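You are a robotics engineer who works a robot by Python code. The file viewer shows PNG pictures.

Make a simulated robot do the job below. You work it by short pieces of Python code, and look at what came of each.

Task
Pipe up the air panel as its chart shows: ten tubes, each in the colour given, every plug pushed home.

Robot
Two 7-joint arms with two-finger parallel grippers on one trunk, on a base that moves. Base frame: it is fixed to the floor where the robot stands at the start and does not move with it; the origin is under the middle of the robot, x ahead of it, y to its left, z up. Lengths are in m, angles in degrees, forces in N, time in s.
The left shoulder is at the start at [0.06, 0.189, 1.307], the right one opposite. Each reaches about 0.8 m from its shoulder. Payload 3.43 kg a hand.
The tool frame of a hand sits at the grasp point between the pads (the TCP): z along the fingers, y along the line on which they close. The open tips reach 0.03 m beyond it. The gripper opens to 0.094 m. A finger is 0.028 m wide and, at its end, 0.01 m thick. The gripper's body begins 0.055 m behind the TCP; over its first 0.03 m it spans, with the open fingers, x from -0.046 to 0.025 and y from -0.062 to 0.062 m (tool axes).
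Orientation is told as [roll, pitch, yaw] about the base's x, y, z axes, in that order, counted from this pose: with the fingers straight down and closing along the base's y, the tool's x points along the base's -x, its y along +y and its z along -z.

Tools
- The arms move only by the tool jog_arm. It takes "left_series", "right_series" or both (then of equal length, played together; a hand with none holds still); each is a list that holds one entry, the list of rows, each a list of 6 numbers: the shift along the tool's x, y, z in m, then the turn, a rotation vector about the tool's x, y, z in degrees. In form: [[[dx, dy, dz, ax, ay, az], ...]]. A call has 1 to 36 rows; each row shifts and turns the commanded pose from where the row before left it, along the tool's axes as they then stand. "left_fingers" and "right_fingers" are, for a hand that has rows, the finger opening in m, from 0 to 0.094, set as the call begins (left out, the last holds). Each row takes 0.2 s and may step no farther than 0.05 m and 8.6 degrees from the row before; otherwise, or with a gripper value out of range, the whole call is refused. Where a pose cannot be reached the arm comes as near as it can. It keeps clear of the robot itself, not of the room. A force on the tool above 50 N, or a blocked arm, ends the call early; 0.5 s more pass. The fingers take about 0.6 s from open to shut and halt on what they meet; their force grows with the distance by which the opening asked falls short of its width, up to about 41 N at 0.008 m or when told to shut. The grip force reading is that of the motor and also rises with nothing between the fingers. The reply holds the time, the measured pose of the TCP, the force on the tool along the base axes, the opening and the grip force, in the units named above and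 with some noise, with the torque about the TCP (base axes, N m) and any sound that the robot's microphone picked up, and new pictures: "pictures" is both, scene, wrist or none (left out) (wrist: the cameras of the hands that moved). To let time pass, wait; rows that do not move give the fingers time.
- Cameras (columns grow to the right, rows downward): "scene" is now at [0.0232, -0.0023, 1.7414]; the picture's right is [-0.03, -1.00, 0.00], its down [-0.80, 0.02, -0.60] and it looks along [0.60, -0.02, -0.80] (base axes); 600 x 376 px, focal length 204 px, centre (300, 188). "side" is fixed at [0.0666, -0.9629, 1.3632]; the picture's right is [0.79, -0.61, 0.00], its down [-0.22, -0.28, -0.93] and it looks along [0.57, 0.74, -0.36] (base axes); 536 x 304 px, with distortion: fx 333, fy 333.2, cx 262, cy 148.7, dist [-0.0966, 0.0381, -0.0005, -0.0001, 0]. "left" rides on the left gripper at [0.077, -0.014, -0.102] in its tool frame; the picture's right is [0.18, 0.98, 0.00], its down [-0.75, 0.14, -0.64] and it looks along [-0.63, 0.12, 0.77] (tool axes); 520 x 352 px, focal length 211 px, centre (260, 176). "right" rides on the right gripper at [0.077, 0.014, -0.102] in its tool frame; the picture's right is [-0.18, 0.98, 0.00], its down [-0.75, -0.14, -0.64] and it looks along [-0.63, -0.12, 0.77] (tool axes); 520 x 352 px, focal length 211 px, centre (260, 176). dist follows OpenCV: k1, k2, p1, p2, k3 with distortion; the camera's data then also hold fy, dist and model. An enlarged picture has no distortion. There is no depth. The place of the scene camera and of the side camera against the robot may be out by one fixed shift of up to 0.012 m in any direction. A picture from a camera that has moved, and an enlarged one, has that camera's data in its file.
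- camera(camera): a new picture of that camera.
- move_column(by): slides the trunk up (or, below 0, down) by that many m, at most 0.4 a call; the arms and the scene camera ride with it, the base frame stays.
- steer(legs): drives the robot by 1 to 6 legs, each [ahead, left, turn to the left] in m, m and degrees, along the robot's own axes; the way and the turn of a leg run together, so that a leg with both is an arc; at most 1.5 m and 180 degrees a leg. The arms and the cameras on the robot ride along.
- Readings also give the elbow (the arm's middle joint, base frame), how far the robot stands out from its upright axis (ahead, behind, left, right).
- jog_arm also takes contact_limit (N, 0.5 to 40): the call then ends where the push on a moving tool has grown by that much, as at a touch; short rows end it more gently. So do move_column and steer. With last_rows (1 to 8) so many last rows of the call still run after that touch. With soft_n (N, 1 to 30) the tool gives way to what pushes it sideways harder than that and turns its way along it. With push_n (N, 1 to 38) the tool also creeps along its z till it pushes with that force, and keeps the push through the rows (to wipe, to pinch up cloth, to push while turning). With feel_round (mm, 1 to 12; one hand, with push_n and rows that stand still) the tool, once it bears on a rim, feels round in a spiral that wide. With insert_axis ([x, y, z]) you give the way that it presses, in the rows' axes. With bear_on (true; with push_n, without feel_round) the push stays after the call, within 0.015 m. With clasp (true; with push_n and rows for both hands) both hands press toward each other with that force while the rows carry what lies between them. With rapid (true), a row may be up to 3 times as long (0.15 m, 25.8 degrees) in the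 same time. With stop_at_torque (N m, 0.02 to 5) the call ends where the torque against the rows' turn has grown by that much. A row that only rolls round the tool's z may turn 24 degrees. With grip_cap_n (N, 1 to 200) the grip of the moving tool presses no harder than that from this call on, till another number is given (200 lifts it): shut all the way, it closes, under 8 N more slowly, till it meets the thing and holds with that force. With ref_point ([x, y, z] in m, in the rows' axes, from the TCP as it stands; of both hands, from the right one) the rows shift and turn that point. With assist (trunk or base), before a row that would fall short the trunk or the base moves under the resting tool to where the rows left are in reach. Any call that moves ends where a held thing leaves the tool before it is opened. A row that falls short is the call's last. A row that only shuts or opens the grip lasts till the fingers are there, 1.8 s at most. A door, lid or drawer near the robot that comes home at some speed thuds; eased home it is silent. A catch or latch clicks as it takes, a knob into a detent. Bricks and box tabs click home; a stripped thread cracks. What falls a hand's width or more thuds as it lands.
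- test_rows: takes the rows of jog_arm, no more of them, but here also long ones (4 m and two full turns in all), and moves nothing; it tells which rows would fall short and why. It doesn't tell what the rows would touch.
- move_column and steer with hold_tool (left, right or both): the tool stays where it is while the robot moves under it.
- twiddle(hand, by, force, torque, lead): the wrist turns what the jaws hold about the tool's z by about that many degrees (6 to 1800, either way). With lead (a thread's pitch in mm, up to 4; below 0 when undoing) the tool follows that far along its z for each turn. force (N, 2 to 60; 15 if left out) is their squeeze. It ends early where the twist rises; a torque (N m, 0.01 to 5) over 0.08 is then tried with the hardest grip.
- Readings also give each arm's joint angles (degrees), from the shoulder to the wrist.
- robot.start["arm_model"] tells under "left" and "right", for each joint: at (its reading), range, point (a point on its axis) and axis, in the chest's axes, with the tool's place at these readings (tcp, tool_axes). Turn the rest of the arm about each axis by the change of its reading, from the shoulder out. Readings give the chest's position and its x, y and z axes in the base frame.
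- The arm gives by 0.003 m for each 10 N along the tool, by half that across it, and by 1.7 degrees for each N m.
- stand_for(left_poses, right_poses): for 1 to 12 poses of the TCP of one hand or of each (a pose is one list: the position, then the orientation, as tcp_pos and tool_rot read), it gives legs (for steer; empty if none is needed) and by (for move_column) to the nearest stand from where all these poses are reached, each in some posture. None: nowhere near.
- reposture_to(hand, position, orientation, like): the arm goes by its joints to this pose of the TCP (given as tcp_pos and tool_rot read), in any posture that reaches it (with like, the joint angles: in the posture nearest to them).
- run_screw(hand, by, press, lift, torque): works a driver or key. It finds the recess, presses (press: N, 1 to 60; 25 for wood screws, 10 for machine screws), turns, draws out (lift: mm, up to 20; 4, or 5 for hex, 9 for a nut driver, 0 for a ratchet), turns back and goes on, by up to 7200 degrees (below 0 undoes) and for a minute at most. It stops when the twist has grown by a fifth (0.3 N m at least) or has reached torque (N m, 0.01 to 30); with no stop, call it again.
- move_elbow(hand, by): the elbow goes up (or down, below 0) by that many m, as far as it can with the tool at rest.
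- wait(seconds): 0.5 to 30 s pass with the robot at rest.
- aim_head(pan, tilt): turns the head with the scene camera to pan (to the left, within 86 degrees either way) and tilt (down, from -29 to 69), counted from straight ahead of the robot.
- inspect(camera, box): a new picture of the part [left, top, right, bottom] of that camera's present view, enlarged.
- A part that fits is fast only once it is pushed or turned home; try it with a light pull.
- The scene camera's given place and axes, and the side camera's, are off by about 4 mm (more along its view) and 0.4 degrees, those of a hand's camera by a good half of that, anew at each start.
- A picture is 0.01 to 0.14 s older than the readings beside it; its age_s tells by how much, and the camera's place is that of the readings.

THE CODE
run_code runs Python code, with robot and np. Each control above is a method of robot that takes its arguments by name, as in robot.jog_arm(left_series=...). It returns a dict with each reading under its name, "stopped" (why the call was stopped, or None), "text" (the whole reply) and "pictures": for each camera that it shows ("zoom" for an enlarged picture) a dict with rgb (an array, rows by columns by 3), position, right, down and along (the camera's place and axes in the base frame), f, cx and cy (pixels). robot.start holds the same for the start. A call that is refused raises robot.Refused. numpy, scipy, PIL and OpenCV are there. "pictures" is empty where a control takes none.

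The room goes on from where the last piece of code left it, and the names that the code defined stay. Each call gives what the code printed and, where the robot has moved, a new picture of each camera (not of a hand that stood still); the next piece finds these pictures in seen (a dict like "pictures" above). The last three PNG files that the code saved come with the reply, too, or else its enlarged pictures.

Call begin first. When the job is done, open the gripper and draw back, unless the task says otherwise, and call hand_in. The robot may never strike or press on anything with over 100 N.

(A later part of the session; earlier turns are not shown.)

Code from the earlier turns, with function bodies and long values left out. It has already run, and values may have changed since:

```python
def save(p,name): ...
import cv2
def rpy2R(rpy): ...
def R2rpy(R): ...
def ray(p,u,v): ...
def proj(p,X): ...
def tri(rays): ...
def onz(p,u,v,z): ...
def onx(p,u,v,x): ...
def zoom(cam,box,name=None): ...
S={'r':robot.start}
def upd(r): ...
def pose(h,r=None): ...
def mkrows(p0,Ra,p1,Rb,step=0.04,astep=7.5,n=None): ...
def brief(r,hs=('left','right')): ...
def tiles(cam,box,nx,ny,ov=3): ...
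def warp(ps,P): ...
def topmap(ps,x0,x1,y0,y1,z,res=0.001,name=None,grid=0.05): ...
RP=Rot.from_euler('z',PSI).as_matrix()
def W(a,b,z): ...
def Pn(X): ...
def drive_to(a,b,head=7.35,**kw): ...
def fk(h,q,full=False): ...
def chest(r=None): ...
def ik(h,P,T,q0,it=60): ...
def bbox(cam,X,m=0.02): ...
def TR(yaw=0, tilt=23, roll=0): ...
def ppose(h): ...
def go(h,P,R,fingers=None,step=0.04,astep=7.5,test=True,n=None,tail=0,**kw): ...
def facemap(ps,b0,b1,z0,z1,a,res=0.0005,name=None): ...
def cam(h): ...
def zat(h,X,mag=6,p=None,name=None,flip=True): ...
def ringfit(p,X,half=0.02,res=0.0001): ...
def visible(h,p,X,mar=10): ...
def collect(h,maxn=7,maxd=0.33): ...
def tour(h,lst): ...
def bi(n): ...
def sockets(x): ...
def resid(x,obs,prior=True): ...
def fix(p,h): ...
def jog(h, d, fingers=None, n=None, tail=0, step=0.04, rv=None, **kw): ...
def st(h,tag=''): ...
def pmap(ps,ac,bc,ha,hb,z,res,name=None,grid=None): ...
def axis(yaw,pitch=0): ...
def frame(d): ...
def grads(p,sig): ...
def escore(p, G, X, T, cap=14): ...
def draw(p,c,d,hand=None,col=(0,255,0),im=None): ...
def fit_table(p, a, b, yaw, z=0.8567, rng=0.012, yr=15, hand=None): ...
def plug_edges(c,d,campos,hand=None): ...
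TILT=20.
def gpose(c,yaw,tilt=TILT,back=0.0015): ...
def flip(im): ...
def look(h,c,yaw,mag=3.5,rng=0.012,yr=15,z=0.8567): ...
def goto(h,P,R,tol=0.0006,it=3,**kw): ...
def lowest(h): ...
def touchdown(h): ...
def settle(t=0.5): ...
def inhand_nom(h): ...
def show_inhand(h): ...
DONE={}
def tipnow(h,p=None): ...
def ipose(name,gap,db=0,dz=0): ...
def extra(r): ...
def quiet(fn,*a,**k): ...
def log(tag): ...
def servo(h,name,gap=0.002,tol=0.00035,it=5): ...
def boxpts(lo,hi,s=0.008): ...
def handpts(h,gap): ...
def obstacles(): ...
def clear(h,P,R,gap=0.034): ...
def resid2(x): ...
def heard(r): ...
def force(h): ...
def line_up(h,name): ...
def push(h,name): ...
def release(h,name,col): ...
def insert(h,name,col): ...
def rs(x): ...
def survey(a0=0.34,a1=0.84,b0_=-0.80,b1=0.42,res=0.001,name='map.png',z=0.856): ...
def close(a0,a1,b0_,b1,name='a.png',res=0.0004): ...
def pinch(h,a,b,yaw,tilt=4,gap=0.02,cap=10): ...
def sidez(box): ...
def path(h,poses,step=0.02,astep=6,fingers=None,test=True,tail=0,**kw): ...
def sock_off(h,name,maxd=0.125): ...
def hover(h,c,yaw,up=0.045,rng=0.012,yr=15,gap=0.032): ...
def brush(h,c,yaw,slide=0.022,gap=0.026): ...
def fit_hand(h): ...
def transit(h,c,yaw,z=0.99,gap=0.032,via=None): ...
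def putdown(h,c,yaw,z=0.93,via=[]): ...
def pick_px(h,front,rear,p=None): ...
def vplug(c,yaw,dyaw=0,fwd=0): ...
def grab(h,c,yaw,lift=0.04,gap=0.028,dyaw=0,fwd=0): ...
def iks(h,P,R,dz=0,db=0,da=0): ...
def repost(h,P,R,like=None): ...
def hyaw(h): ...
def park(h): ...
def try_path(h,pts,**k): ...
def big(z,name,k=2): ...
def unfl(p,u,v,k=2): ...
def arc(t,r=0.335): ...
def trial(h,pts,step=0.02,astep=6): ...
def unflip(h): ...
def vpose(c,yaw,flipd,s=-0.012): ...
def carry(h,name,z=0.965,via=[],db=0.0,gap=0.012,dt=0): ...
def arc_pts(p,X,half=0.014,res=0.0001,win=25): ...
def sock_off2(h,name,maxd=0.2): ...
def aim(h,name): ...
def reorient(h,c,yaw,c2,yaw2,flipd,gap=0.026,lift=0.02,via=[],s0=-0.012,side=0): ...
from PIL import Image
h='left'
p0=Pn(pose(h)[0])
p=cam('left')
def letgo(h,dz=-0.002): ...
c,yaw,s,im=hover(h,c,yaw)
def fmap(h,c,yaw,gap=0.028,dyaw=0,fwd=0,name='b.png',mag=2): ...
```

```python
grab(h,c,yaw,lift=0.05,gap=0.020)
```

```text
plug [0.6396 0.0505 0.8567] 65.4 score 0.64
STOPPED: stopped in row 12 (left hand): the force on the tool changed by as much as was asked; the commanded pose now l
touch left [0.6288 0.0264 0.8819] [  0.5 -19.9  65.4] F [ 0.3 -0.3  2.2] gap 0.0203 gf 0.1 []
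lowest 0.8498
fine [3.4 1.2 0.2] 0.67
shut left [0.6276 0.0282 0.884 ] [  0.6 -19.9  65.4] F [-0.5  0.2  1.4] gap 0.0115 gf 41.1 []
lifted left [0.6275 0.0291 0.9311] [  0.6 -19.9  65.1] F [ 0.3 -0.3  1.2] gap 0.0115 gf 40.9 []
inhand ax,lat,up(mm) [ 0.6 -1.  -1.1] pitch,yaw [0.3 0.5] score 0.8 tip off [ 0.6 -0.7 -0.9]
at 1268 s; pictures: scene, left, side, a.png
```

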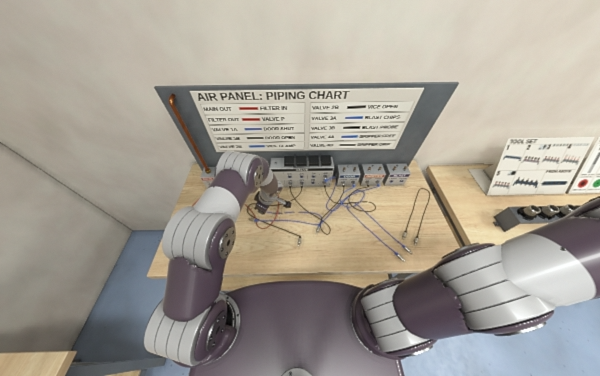

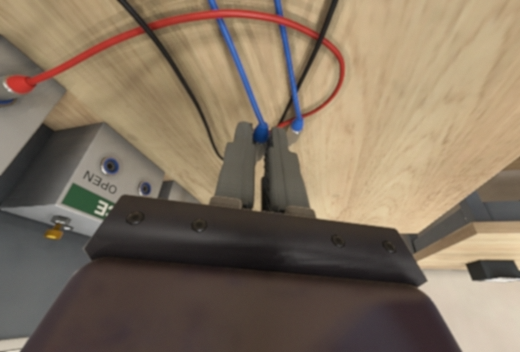

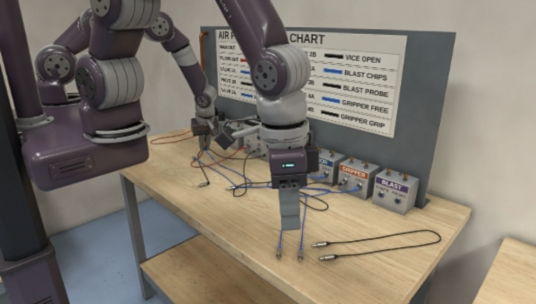

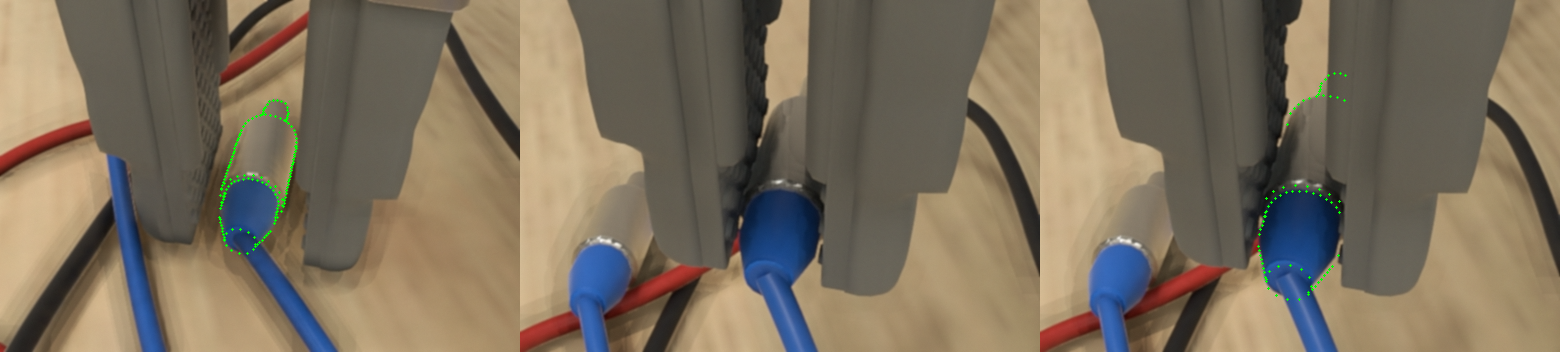

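```python
carry(h,'VCLAMP',z=0.95,via=[(W(0.655,0.065,0.95),TR(35,TILT))])
```

```text
above left [0.7469 0.1171 0.9517] [ -0.1 -20.3   0.2] F [0.5 0.4 0.7] gap 0.0115 gf 41.1 []
inhand ax,lat,up(mm) [ 0.2 -1.1 -0.4] pitch,yaw [-1.1  0.6] score 0.72 tip off [ 0.2 -0.8 -1. ]
before left [0.7489 0.1156 0.9179] [ -0.1 -20.3   0.2] F [-0.2 -0.4  0.3] gap 0.0115 gf 40.9 []
inhand ax,lat,up(mm) [ 0.4 -1.  -0.5] pitch,yaw [-0.6  0.9] score 0.71 tip off [ 0.4 -0.5 -0.8]
arcs {'MAIN': (39, 40), 'FIN': (51, 51), 'FOUT': (60, 60), 'VCLAMP': (28, 28), 'VOPEN': (90, 90), 'P': (51, 51)} off [ 0.31  0.36 -0.38 -0.06]
to go (mm) [13.2  0.2 -0.7] dir [ 1.     0.016 -0.009]
at 1275 s; pictures: scene, left, side, b.png
```

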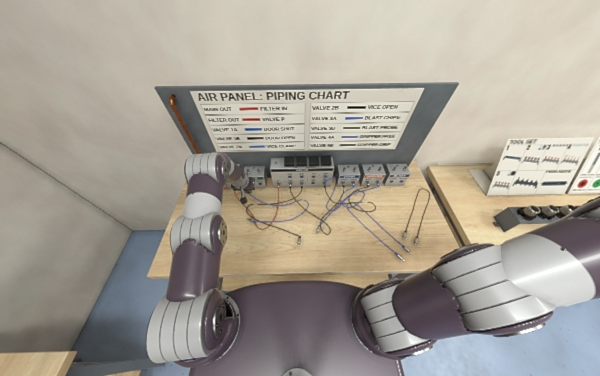

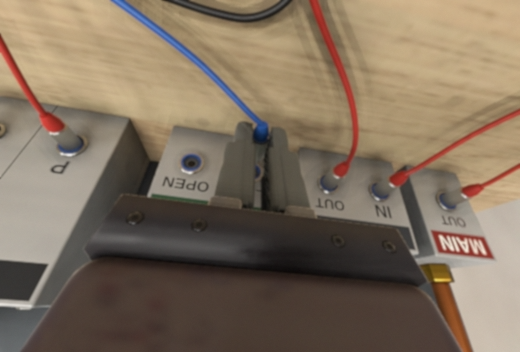

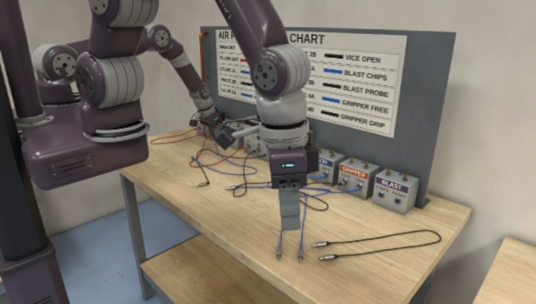

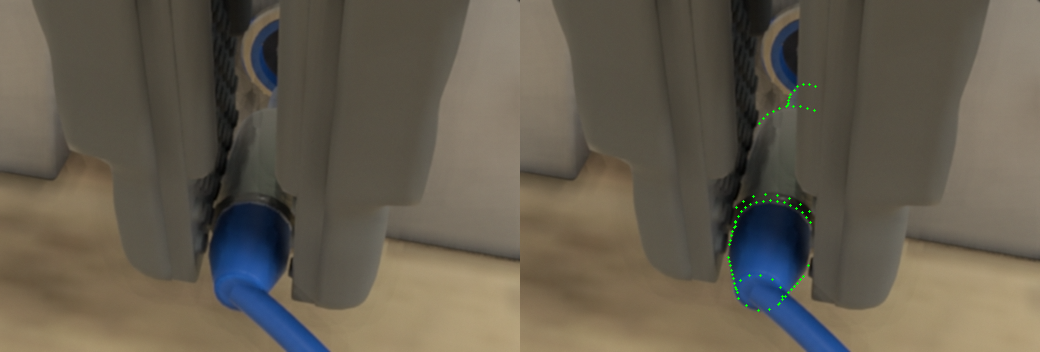

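```python
insert(h,'VCLAMP','blue')
print(DONE)
```

```text
aim [13.2  0.2 -0.7] 16
aim [ 5.8  1.  -0.1] 15
aim [ 4.  -0.1  1.3] 15
aim [0.7 0.7 0.3] 15
2.0:(0,-0,0) 5.3:(-1,0,-0) 6.7:(-2,1,0) 7.5:(-4,3,2) 10.6:(-3,3,1) 11.0:(-6,3,1) 11.9:(-8,5,2) 12.1:(-11,3,2) 12.2:(-12,4,2) 16.6:(-10,4,2)['heard: snap'] 18.4:(-12,4,2) 18.5:(-16,3,4) 18.7:(-19,5,5)
snap True depth [-15.3  -0.    0.7] 13
pull -17.3 -9.9 -4.6 -1.9 2.8 depth [-15.3  -0.    0.5] 11
[]
[]
off left [0.7601 0.1164 0.9675] [  0.1 -19.9  -0.2] F [ 0.  -1.3 -0.5] gap 0.0286 gf 0.0 []
{'FOUT': 'red', 'P': 'red', 'MAIN': 'red', 'FIN': 'red', '4B': 'black', '4A': 'blue', 'GFREE': 'blue', 'DSHUT': 'blue', 'GGRIP': 'black', 'DOPEN': 'black', '1B': 'black', '2B': 'black', 'VCLAMP': 'blue'}
at 1294 s; pictures: scene, left, side, c.png
```

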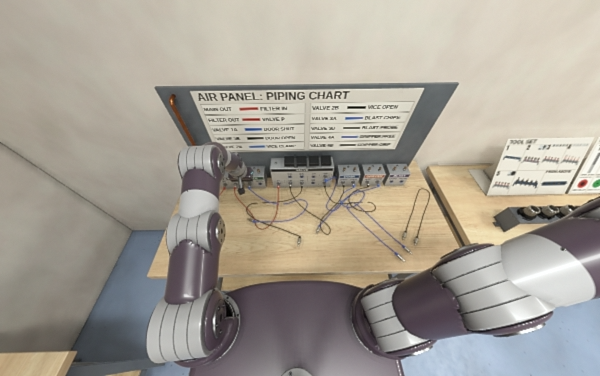

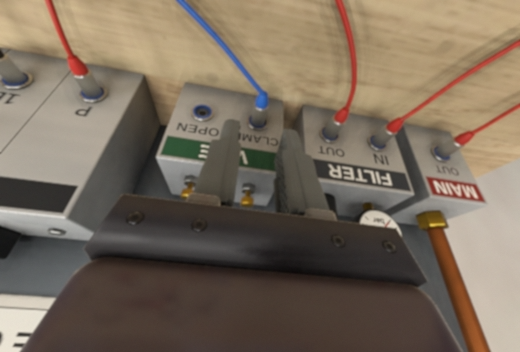

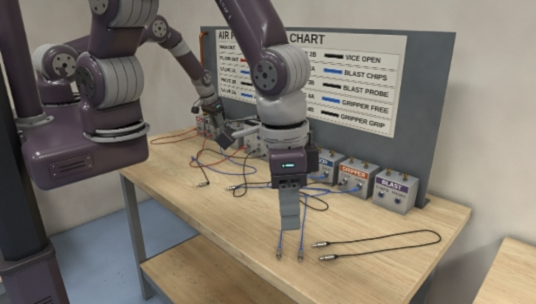

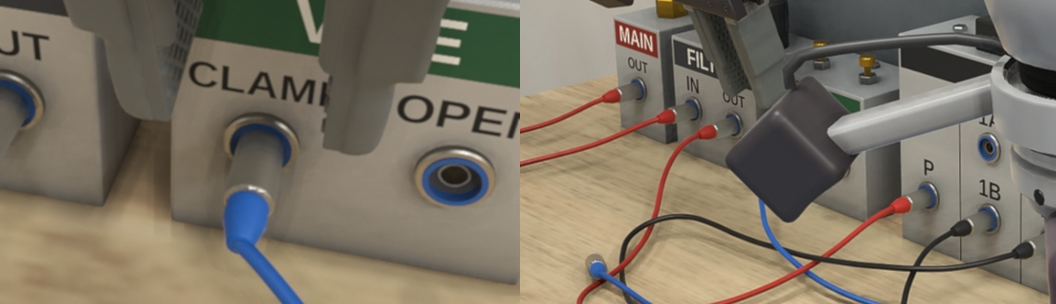

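```python
park(h);settle()
im=survey(0.44,0.82,-0.35,0.2,0.0005,'map.png')
```

```text
at 1298 s; pictures: scene, left, side, map.png
```

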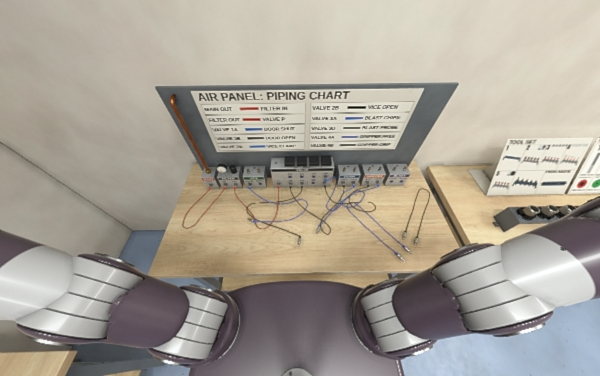

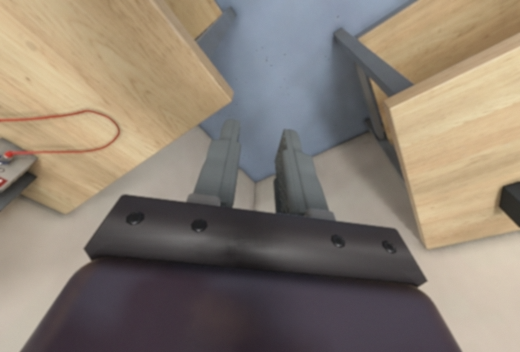

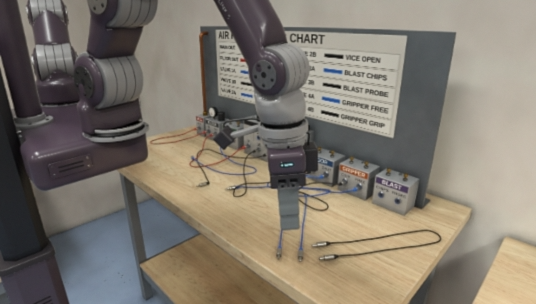

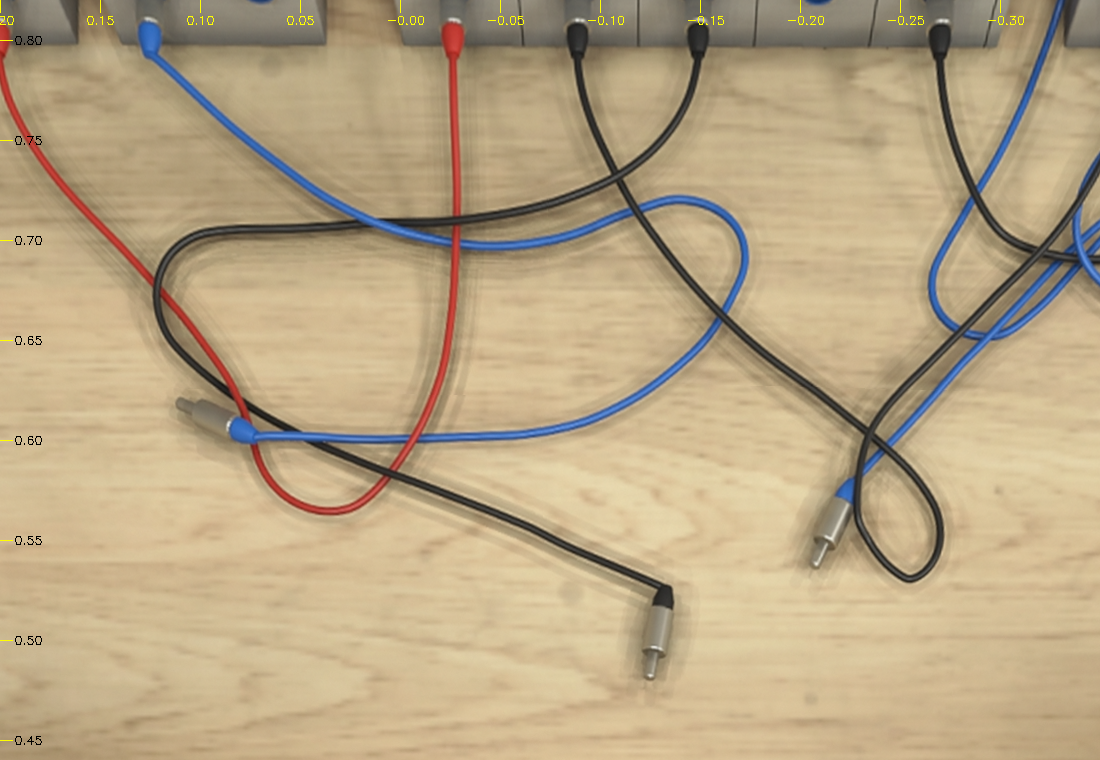

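```python
R=TR(90,0)
path(h,[(W(0.54,0.10,1.03),TR(70,3)),(W(0.602,-0.043,0.97),R)],step=0.04,astep=7.5,fingers=0.02)
pinch(h,0.603,-0.043,90,tilt=0,gap=0.02,cap=12)
assert S['r']['left_finger_gap']>0.002
p0=Pn(pose(h)[0])
path(h,[(W(p0[0],p0[1]-0.005,p0[2]+0.003),TR(90,0)),(W(0.598,-0.13,p0[2]+0.006),TR(85,0)),(W(0.588,-0.19,p0[2]+0.016),TR(80,0))],step=0.006);settle();st(h)
p=cam('left');Image.fromarray(flip(p['rgb'])).resize((1040,704),Image.LANCZOS).save('a.png')
z=zat('scene',W(0.6,-0.04,0.856),mag=6,name='b.png')
```

```text
clear 0.10774274563087208
STOPPED: stopped in row 9 (left hand): the force on the tool changed by as much as was asked; the commanded pose now li
touch left [ 0.6019 -0.0445  0.8802] [ 0.2 -0.5 90. ] F [ 0.3  1.2 -0.1] gap 0.0208 gf 0.1 []
pinched left [ 0.6022 -0.0446  0.8809] [ 0.1 -0.5 90. ] F [ 0.   0.3 -0.2] gap 0.0035 gf 12.3 []
 left [ 0.5883 -0.1896  0.8982] [-0.1  0.2 80.4] F [ 0.3 -0.1 -0.2] gap 0.0035 gf 12.9 []
at 1315 s; pictures: scene, left, side, a.png, b.png
```

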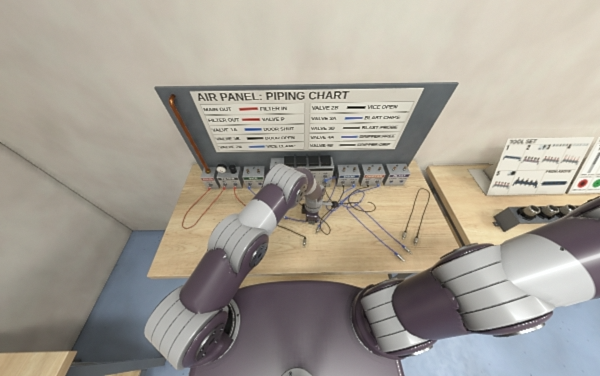

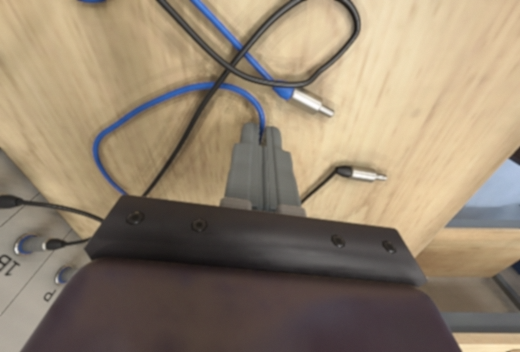

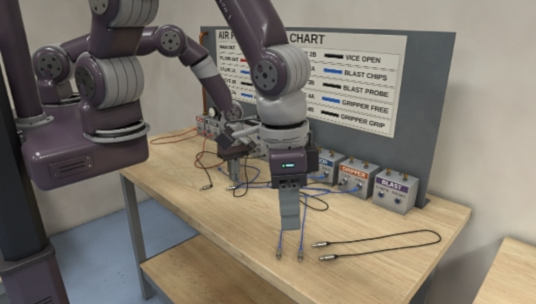

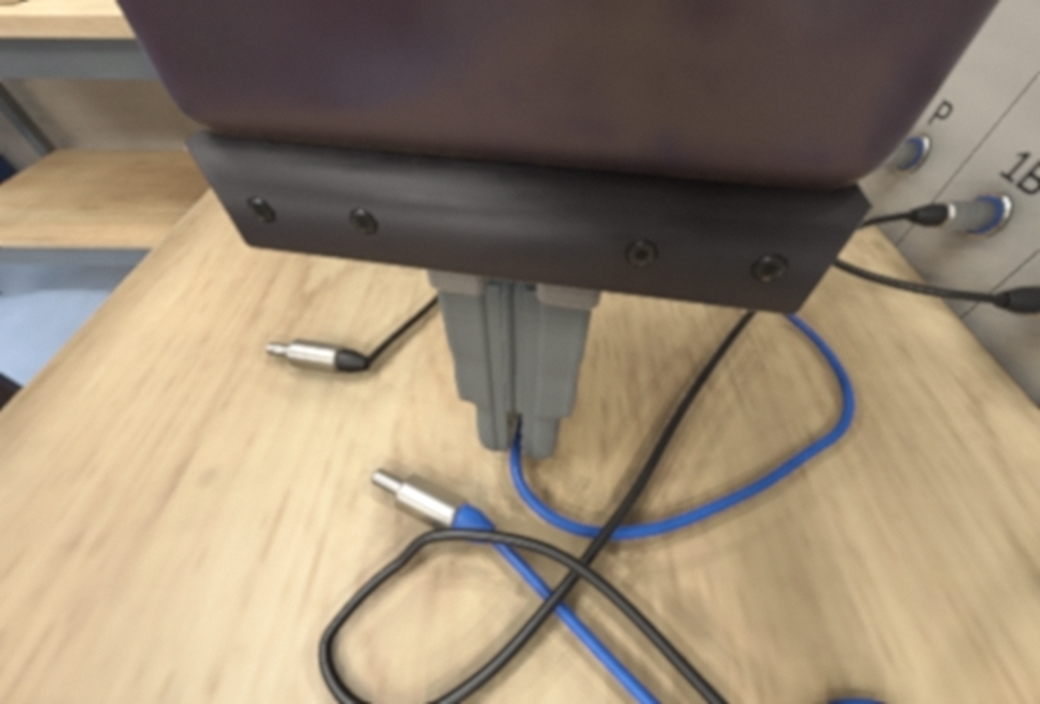

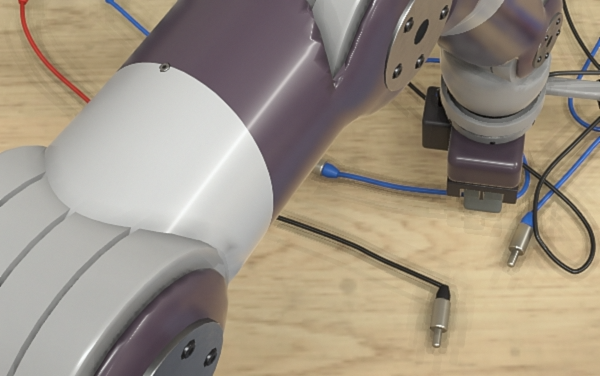

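```python
jog(h,[0,0,-0.012],step=0.004)
letgo(h);park(h);settle()
im=survey(0.44,0.82,-0.35,0.2,0.0005,'map.png')
```

```text
left [ 0.5877 -0.1911  0.9429] [-0.1  0.2 79.8] F [-0.2 -0.4 -0.2] gap 0.0185 gf 0.0 []
at 1324 s; pictures: scene, left, side, map.png
```

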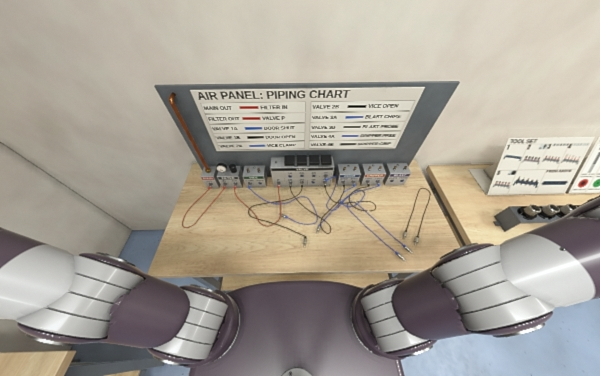

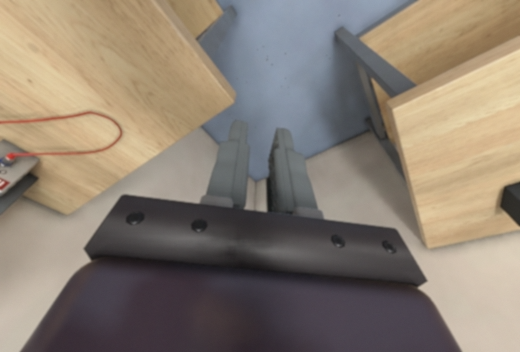

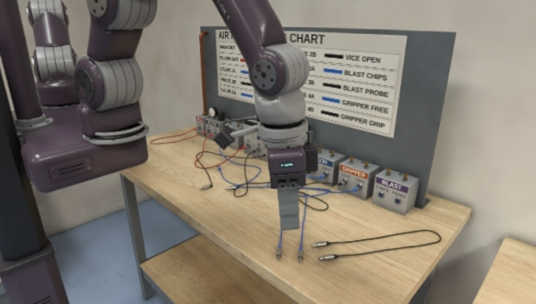

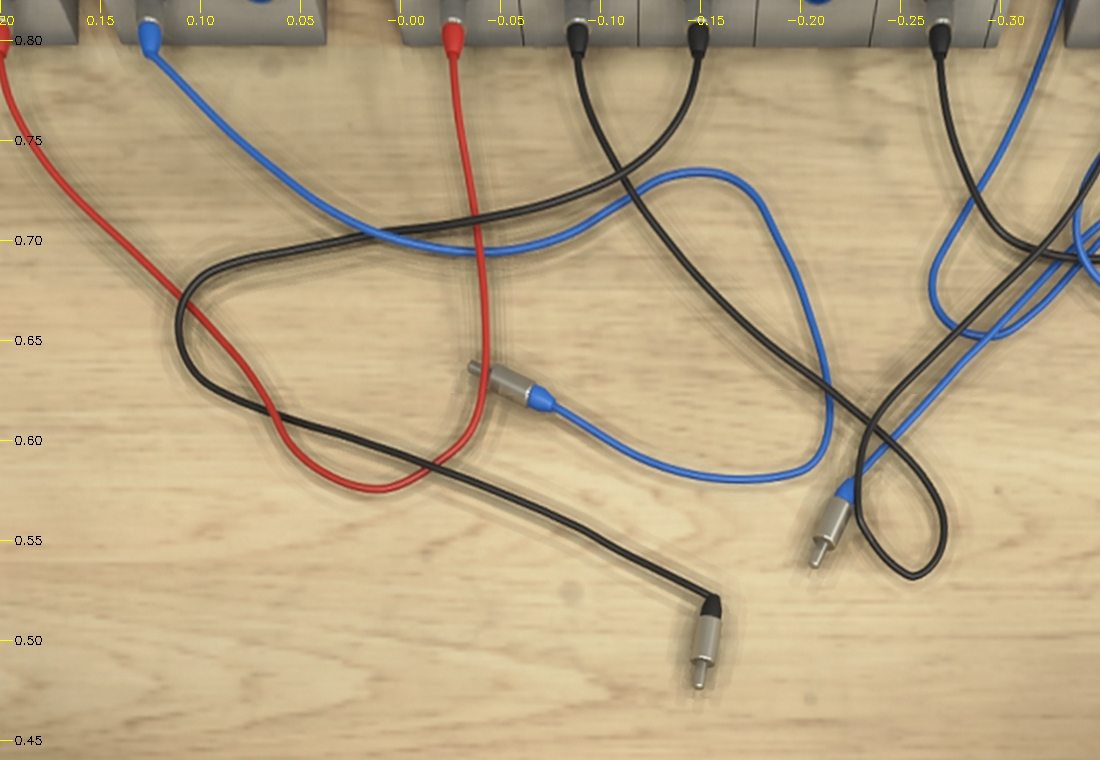

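```python
R=TR(66,0)
path(h,[(W(0.54,0.10,1.03),TR(60,3)),(W(0.593,-0.115,0.97),R)],step=0.04,astep=7.5,fingers=0.02)
pinch(h,0.594,-0.115,64,tilt=0,gap=0.02,cap=12)
assert S['r']['left_finger_gap']>0.002
p0=Pn(pose(h)[0])
path(h,[(W(p0[0]-0.002,p0[1]-0.004,p0[2]+0.002),TR(64,0)),(W(0.578,-0.155,p0[2]+0.003),TR(66,0))],step=0.005);settle();st(h)
letgo(h,-0.001)
c=[0.615,-0.083];yaw=63
P,R=gpose(c,yaw);go(h,P+[0,0,0.06],R,fingers=0.03);settle()
p=fix(cam(h),h);im=pmap([p],0.61,-0.10,0.08,0.10,0.856,0.00025,'a.png',0.02)
```

```text
clear 0.10330477711180353
STOPPED: stopped in row 12 (left hand): the force on the tool changed by as much as was asked; the commanded pose now l
touch left [ 0.5938 -0.1115  0.8796] [ 0.1 -0.1 63.9] F [-0.7 -0.6  0.1] gap 0.0199 gf 0.1 []
pinched left [ 0.594  -0.1124  0.881 ] [ 0.1 -0.1 63.9] F [ 0.2 -0.5  0.4] gap 0.0036 gf 15.1 []
 left [ 0.5784 -0.1538  0.8832] [-0.3 -0.1 65.9] F [ 0.3 -0.   0.3] gap 0.0036 gf 15.1 []
 left [ 0.5789 -0.1558  0.9417] [-0.4  0.  66.1] F [ 0.   0.1 -0.3] gap 0.0182 gf 0.1 []
at 1343 s; pictures: scene, left, side, a.png
```

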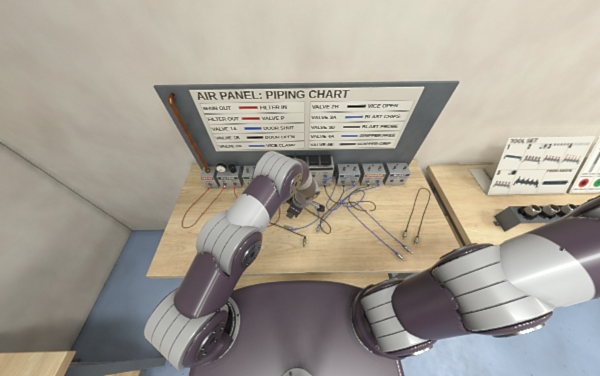

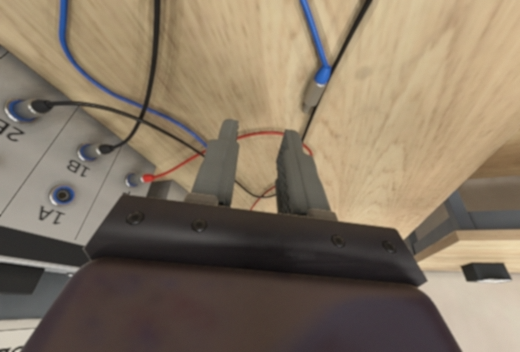

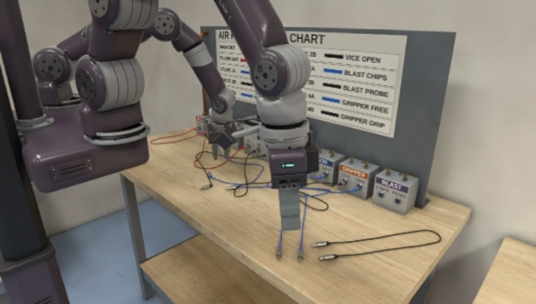

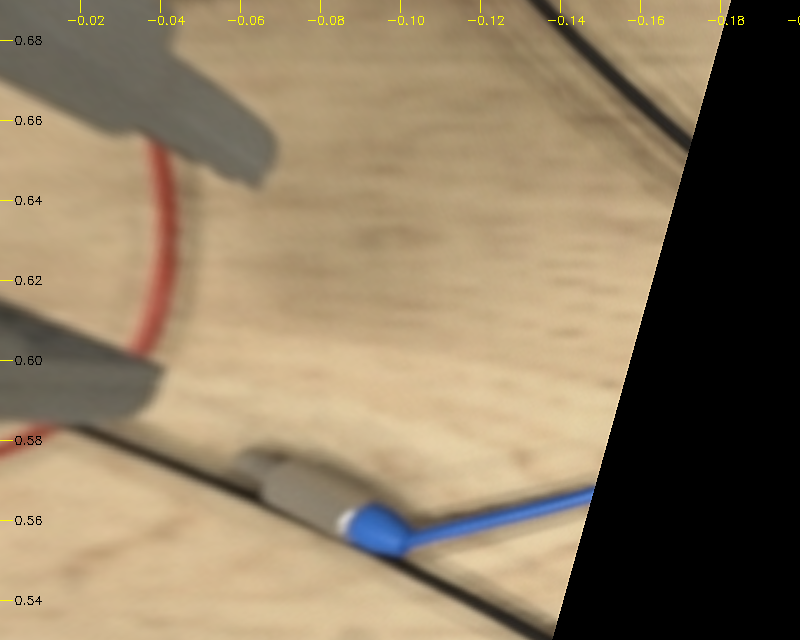

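```python
cK=[0.489,-0.151]
for hh in['left','right']:
    for nm,(P,R) in dict(direct=gpose(cK,173),v0=vpose(cK,173,-180),v1=vpose([0.48,-0.13],-45,180),v2=vpose([0.48,-0.13],-60,180)).items():
        print(hh,nm,iks(hh,P,R))
```

```text
left direct [(np.float64(6.941382342152565), array([ -30.8094,   63.7721,   26.306 ,   60.7195,   10.6857,   48.0586, -164.9258]))]
left v0 [(np.float64(38.48350037841423), array([-35.7049,  48.3253,  40.2898,  74.7747,   0.2375,  16.5165,  28.2289]))]
left v1 [(np.float64(3.285317500965533), array([-34.3556,  41.7364,  47.6833,  80.3582,   0.3984,  10.1301, 168.7147])), (np.float64(1.0), array([ -34.2392,   72.4856,  -11.7328,  118.2244, -163.    ,   -0.8687,  -28.0077]))]
left v2 [(np.float64(18.753046027098208), array([-33.8696,  42.3638,  46.5738,  80.9644,   0.3802,  10.0066, 153.247 ])), (np.float64(1.0), array([ -33.7236,   72.546 ,  -11.8014,  118.0554, -163.    ,   -1.0292,  -43.5225]))]
right direct [(np.float64(6.7624602373524), array([ -19.418 ,   56.5043,   32.5173,   69.7879,   13.6663,   40.0047, -165.2375]))]
right v0 [(np.float64(44.48814756136832), array([-25.5209,  42.4514,  46.6392,  80.4138,  -0.5622,  10.5119,  33.3361]))]
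right v1 [(np.float64(47.45103504254734), array([ -32.4281,   43.3775,   43.6834,   85.4147,   -0.7835,    7.549 , -101.5325])), (np.float64(28.88465913435352), array([-32.4428,  64.822 ,   2.8847, 112.1733, 130.7642,  -0.1613, 126.941 ])), (np.float64(27.903110922800618), array([-32.428 ,  65.3296,   1.9031, 112.7278, -76.4015,   0.1147, -25.908 ])), (np.float64(1.281985664793666), array([ -32.3995,   67.2841,   -1.8869,  114.7887, -162.718 ,    0.1977,   60.3802])), (np.float64(1.2556177237348152), array([ -32.4232,   65.5679,    1.4403,  113.0002,   68.4302,   -0.0954, -170.7444])), (np.float64(1.0500743408584299), array([-32.4302,  65.4746,   1.6215, 112.8897,  86.7428,  -0.0998, 170.9499]))]
right v2 [(np.float64(46.93058603696379), array([-32.4878,  43.7015,  43.378 ,  84.8707,  -0.8775,   8.0694, -86.38  ])), (np.float64(18.85063357144896), array([-32.496 ,  70.0499,  -7.1494, 116.8799, 144.9187,  -0.2431, 127.8397])), (np.float64(14.421052877849403), array([-32.4817,  72.2984, -11.5789, 119.1676, -62.6392,   0.1434, -24.6167])), (np.float64(13.94820646766284), array([ -32.429 ,   72.5356,  -12.0518,  119.4526,   43.1823,   -0.0398, -130.4909])), (np.float64(1.7965968076760532), array([-32.4823,  72.3404, -11.6635, 119.228 , 102.5413,  -0.1165, 170.2034])), (np.float64(1.0), array([ -32.3926,   71.618 ,  -10.2352,  118.4845, -163.    ,   -0.0893,   75.6552])), (np.float64(1.0), array([ -32.4705,   72.5095,  -11.999 ,  119.4142,   83.733 ,   -0.0946, -171.    ]))]
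at 1343 s; pictures: none, as the robot has not moved
```

```python
c=[0.489,-0.151];yaw=-186
transit(h,c,yaw,via=[(W(0.60,-0.12,0.99),TR(0,5)),(W(0.56,-0.14,0.99),TR(-70,8)),(W(0.53,-0.15,0.99),TR(-130,15))])
c,yaw,s,im=hover(h,c,yaw)
Image.fromarray(im).save('a.png');brief(S['r'])
fmap(h,c,yaw,0.026)
```

```text
clear 0.1194
hover left [ 0.5126 -0.1526  0.9293] [ -0.1 -19.9 174.4] F [ 0.3 -0.3 -0.1] gap 0.0324 gf 0.1 []
plug [ 0.4888 -0.15    0.8567] -190.1 score 0.63
left [ 0.5279 -0.0858  0.9293] [  -0.1  -19.9 -178.3] F [0.3, -0.3, -0.1] gap 0.0324 gf 0.1 q [-30.7, 61.4, 13.6, 77.0, 11.2, 46.7, -164.4]
right [ 0.3752 -0.6377  1.0996] [  0.2  -4.9 -37.4] F [0.1, 0.5, 0.1] gap 0.0285 gf 0.0 q [76.3, 25.8, 11.9, 108.1, 5.6, 30.0, -36.2]
at 1352 s; pictures: scene, left, side, a.png, b.png
```

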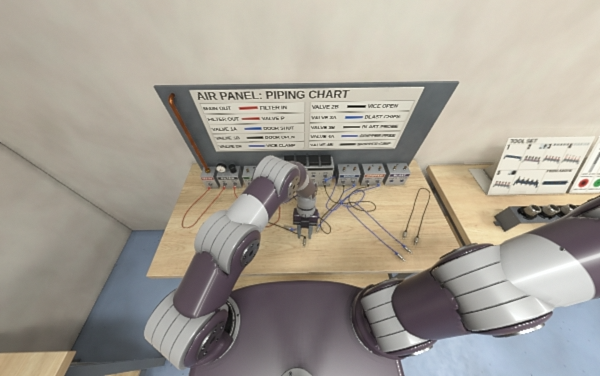

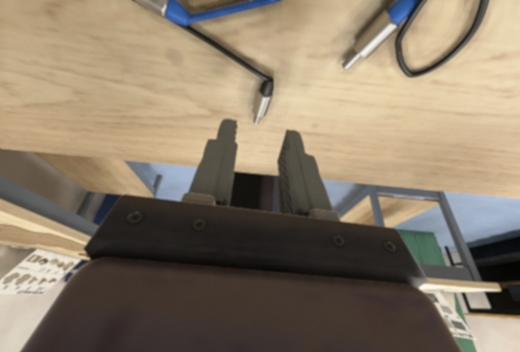

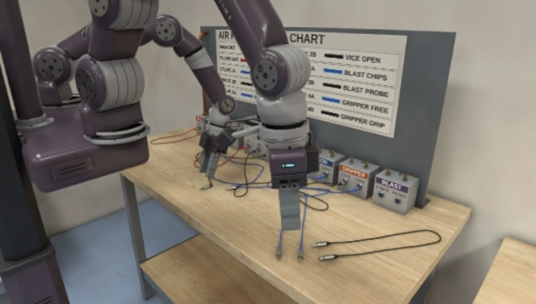

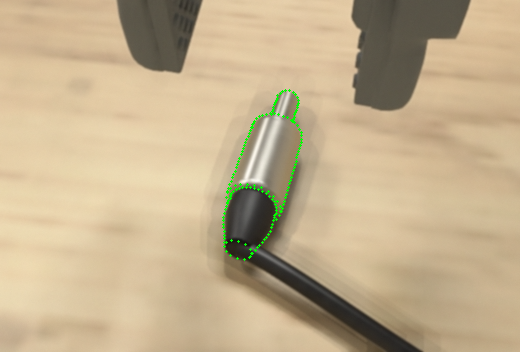

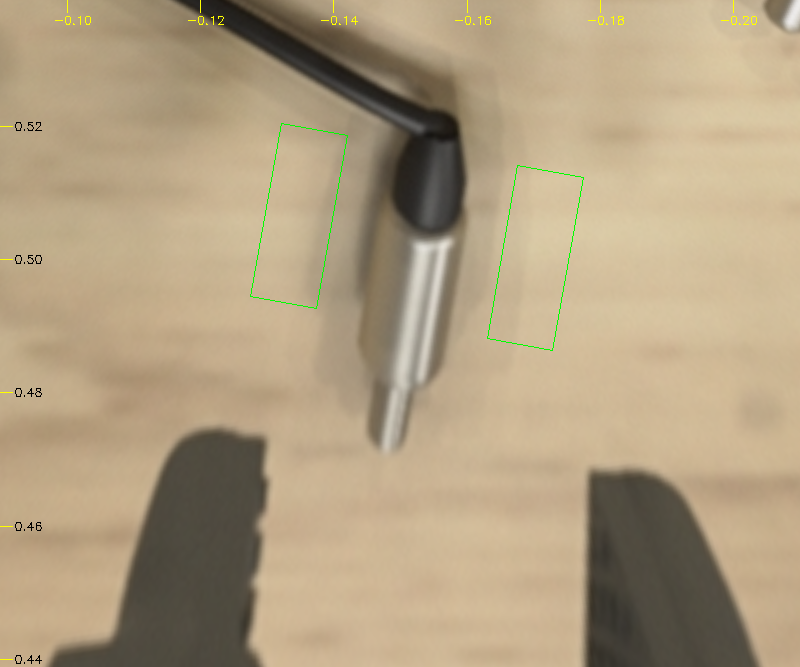

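```python
grab(h,c,yaw,lift=0.04,gap=0.026,dyaw=3)
```

```text
plug [ 0.4893 -0.1508  0.8567] -190.0 score 0.61
STOPPED: stopped in row 12 (left hand): the force on the tool changed by as much as was asked; the commanded pose now l
touch left [ 0.5165 -0.1539  0.8826] [  0.2 -20.  173. ] F [ 0.1 -0.   0. ] gap 0.0263 gf 0.0 []
lowest 0.8497
fine [2.8 0.6 0.2] 0.65
shut left [ 0.5141 -0.153   0.8842] [  0.3 -20.  173.2] F [-0.4 -0.1  0.4] gap 0.0117 gf 41.3 []
lifted left [ 0.512  -0.1553  0.9221] [  0.3 -20.  173.2] F [0.3 0.7 0. ] gap 0.0117 gf 41.1 []
inhand ax,lat,up(mm) [-0.1 -1.3  0.6] pitch,yaw [-2.7 -0.3] score 0.65 tip off [-0.1 -1.5 -1. ]
at 1361 s; pictures: scene, left, side, a.png
```

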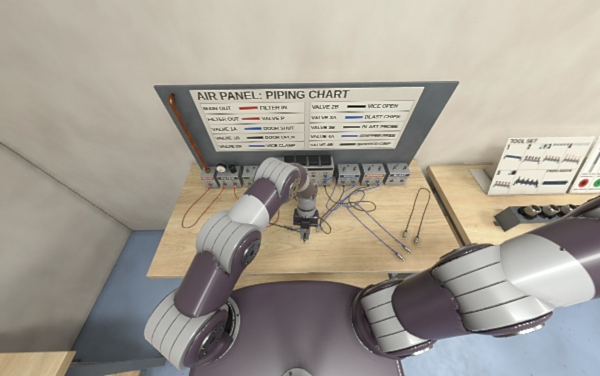

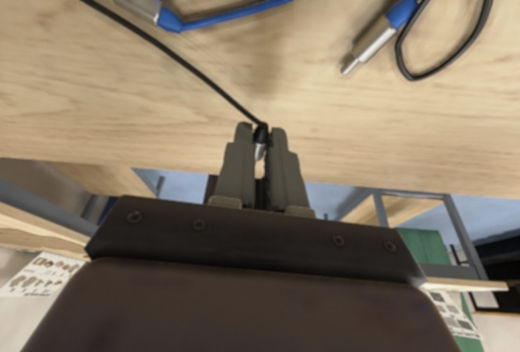

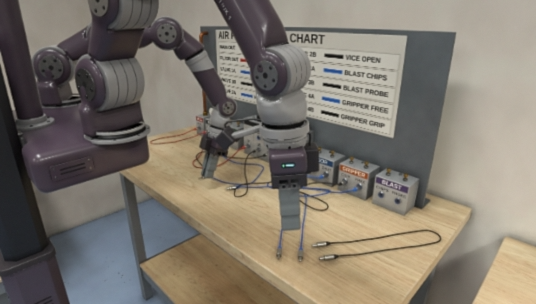

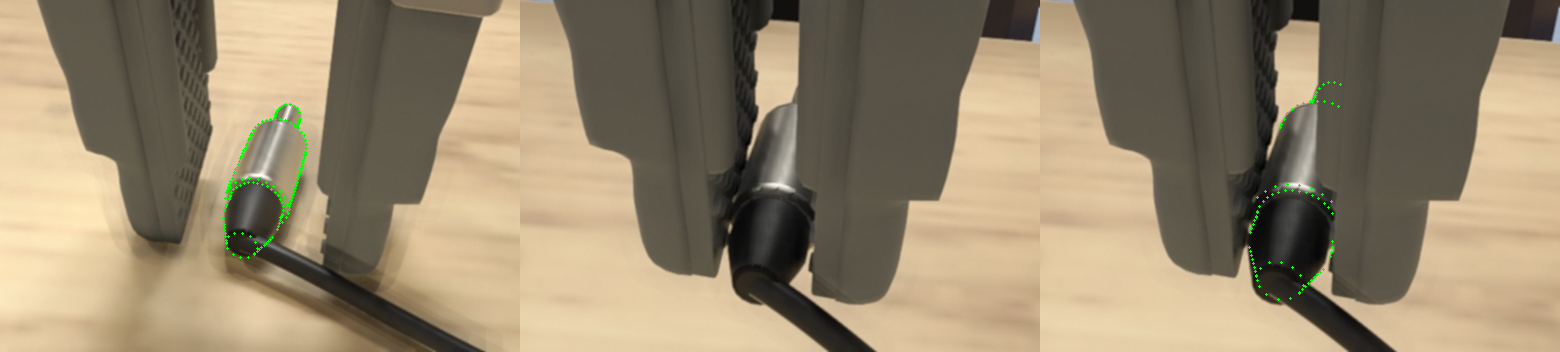

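```python
path(h,[(W(0.50,-0.14,0.935),TR(-150,TILT)),(W(0.48,-0.10,0.94),TR(-105,TILT)),(W(0.49,0.0,0.95),TR(-70,TILT)),(W(0.54,0.07,0.96),TR(-45,TILT))],step=0.02,astep=7)
settle();st(h);brief(S['r'])
```

```text
left [0.5426 0.0693 0.9599] [  0.1 -19.6 -45.4] F [-1.2  0.3  1. ] gap 0.0117 gf 41.4 []
left [0.5293 0.1381 0.9599] [  0.1 -19.6 -38. ] F [-1.2, 0.1, 1.0] gap 0.0117 gf 41.4 q [7.9, 21.3, 55.6, 90.6, 88.7, 15.6, -140.5]
right [ 0.3743 -0.6382  1.0997] [  0.2  -5.  -37.4] F [0.2, 0.1, -0.6] gap 0.0285 gf 0.2 q [76.3, 27.4, 8.6, 109.8, 5.6, 30.2, -36.2]
at 1367 s; pictures: scene, left, side
```

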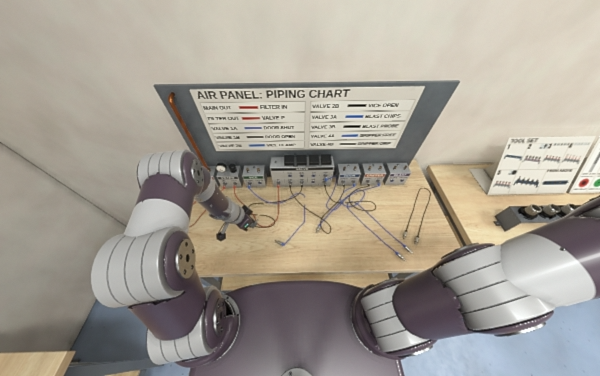

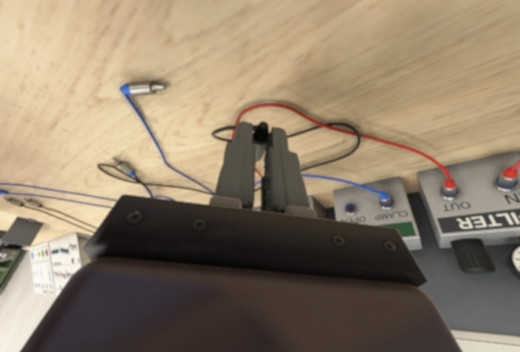

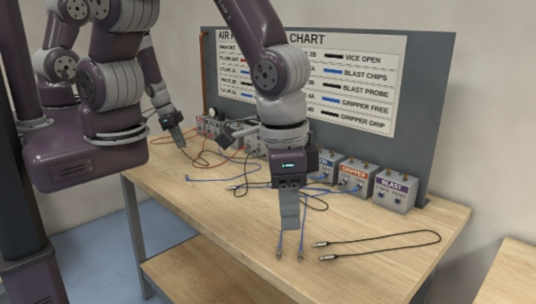

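```python
path(h,[(W(0.63,0.07,0.965),TR(-40,TILT)),(W(0.68,0.066,0.965),TR(-15,TILT))],step=0.02,astep=7);brief(S['r'])
carry(h,'VOPEN',z=0.955)
sidez([170,110,280,190])
```

```text
left [0.6664 0.155  0.9685] [  0.  -20.7  -7.4] F [0.5, -0.3, -1.5] gap 0.0117 gf 41.3 q [1.7, 55.4, 5.7, 95.7, 61.1, 6.7, -76.6]
right [ 0.3745 -0.6383  1.0996] [  0.2  -4.9 -37.3] F [0.1, -0.6, 0.1] gap 0.0285 gf 0.1 q [76.4, 27.3, 8.6, 109.8, 5.6, 30.1, -36.3]
above left [0.7442 0.0613 0.955 ] [  0.2 -19.9  -0. ] F [-0.3  0.4 -0.3] gap 0.0117 gf 40.9 []
inhand ax,lat,up(mm) [ 0.7 -0.9 -1.1] pitch,yaw [ 0.6 -0.8] score 0.59 tip off [ 0.7 -1.3 -0.7]
before left [0.7476 0.0637 0.915 ] [ -0.4 -19.6   0.1] F [ 0.   1.  -0.2] gap 0.0117 gf 40.6 []
inhand ax,lat,up(mm) [ 0.4 -0.9 -0.8] pitch,yaw [ 0.1 -0.4] score 0.71 tip off [ 0.4 -1.1 -0.8]
arcs {'FIN': (40, 40), 'FOUT': (52, 52), 'VCLAMP': (28, 30), 'VOPEN': (32, 32), 'P': (55, 55), '1B': (47, 47)} off [ 0.35 -0.77 -0.42 -0.05]
to go (mm) [13.6  0.7  1.8] dir [ 1.    -0.007 -0.006]
at 1374 s; pictures: scene, left, side, b.png
```

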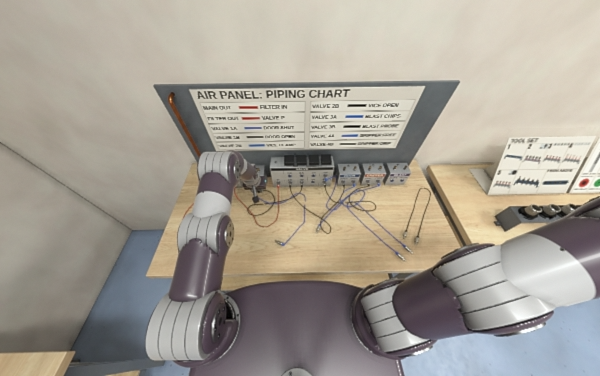

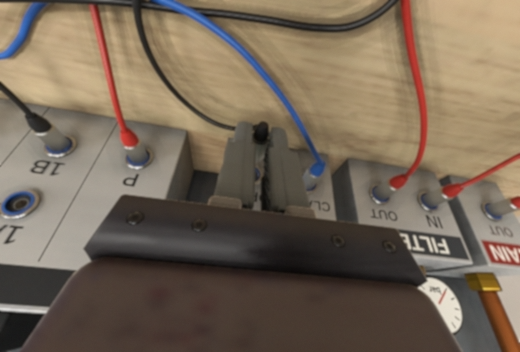

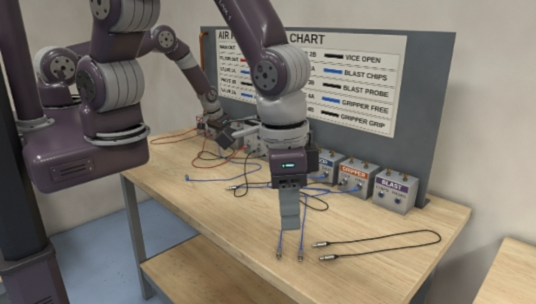

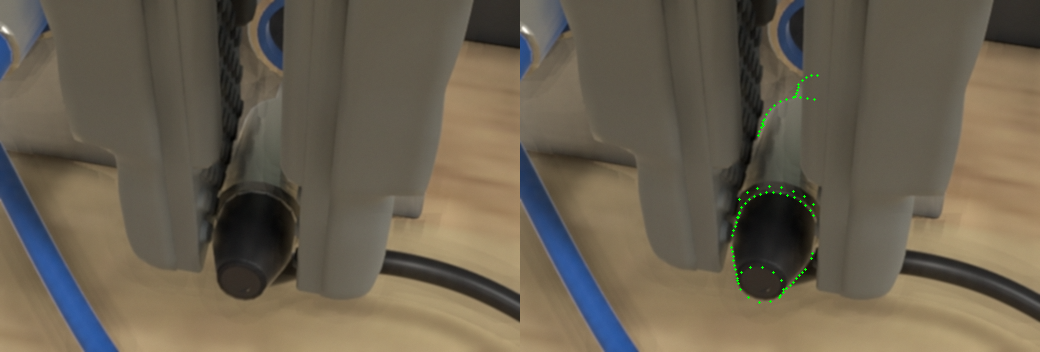

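```python
im=survey(0.50,0.82,-0.2,0.2,0.0004,'map.png')
z=zat('left',W(0.74,0.03,0.87),mag=2,name='a.png')
```

```text
at 1374 s; pictures: map.png, a.png
```

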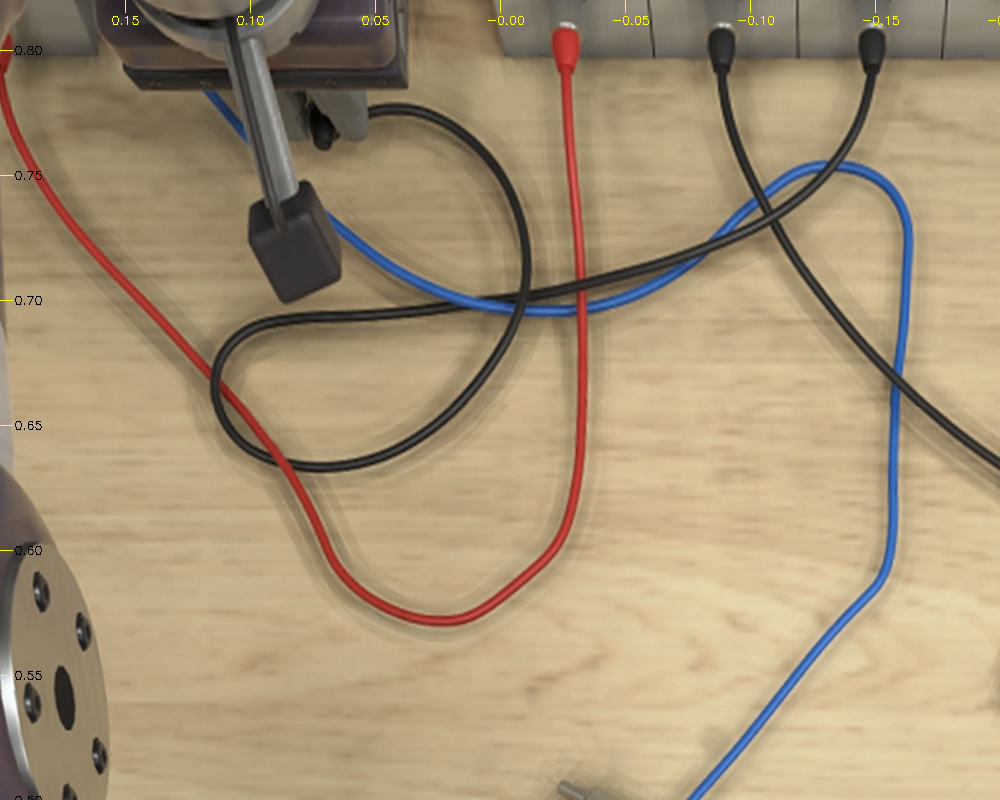

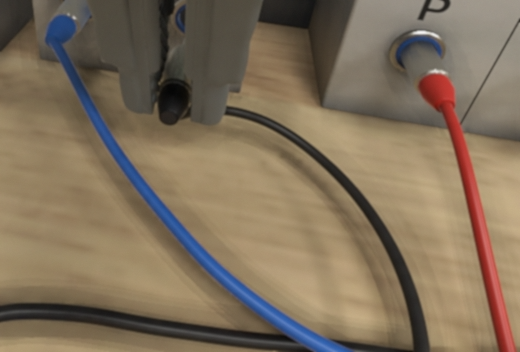

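```python
insert(h,'VOPEN','black')
park(h);settle()
im=survey(0.40,0.82,-0.35,0.2,0.0005,'map.png')
```

```text
aim [13.6  0.7  1.8] 12
aim [5.6 0.7 0.4] 12
aim [3.7 0.6 0.4] 12
aim [ 0.1 -0.6  1.2] 12
2.8:(0,1,1) 4.6:(-3,-1,1) 7.1:(-3,-2,2) 7.5:(-5,-2,3) 8.5:(-3,-2,2) 11.0:(-6,-3,4) 10.4:(-8,-3,4) 10.6:(-11,-5,3) 12.3:(-13,-5,4) 17.2:(-11,-5,0)['heard: snap'] 17.2:(-13,-4,3) 17.3:(-15,-4,2) 17.4:(-19,-4,5)
snap True depth [-15.3   0.1   1.2] 11
pull -15.0 -11.1 -4.6 -3.3 -0.8 2.0 depth [-15.1   0.1   1. ] 12
[]
[]
off left [0.7581 0.0655 0.9668] [ -0.5 -19.7  -0. ] F [-0.2  0.2  0.4] gap 0.0286 gf 0.1 []
at 1399 s; pictures: scene, left, side, c.png, map.png
```

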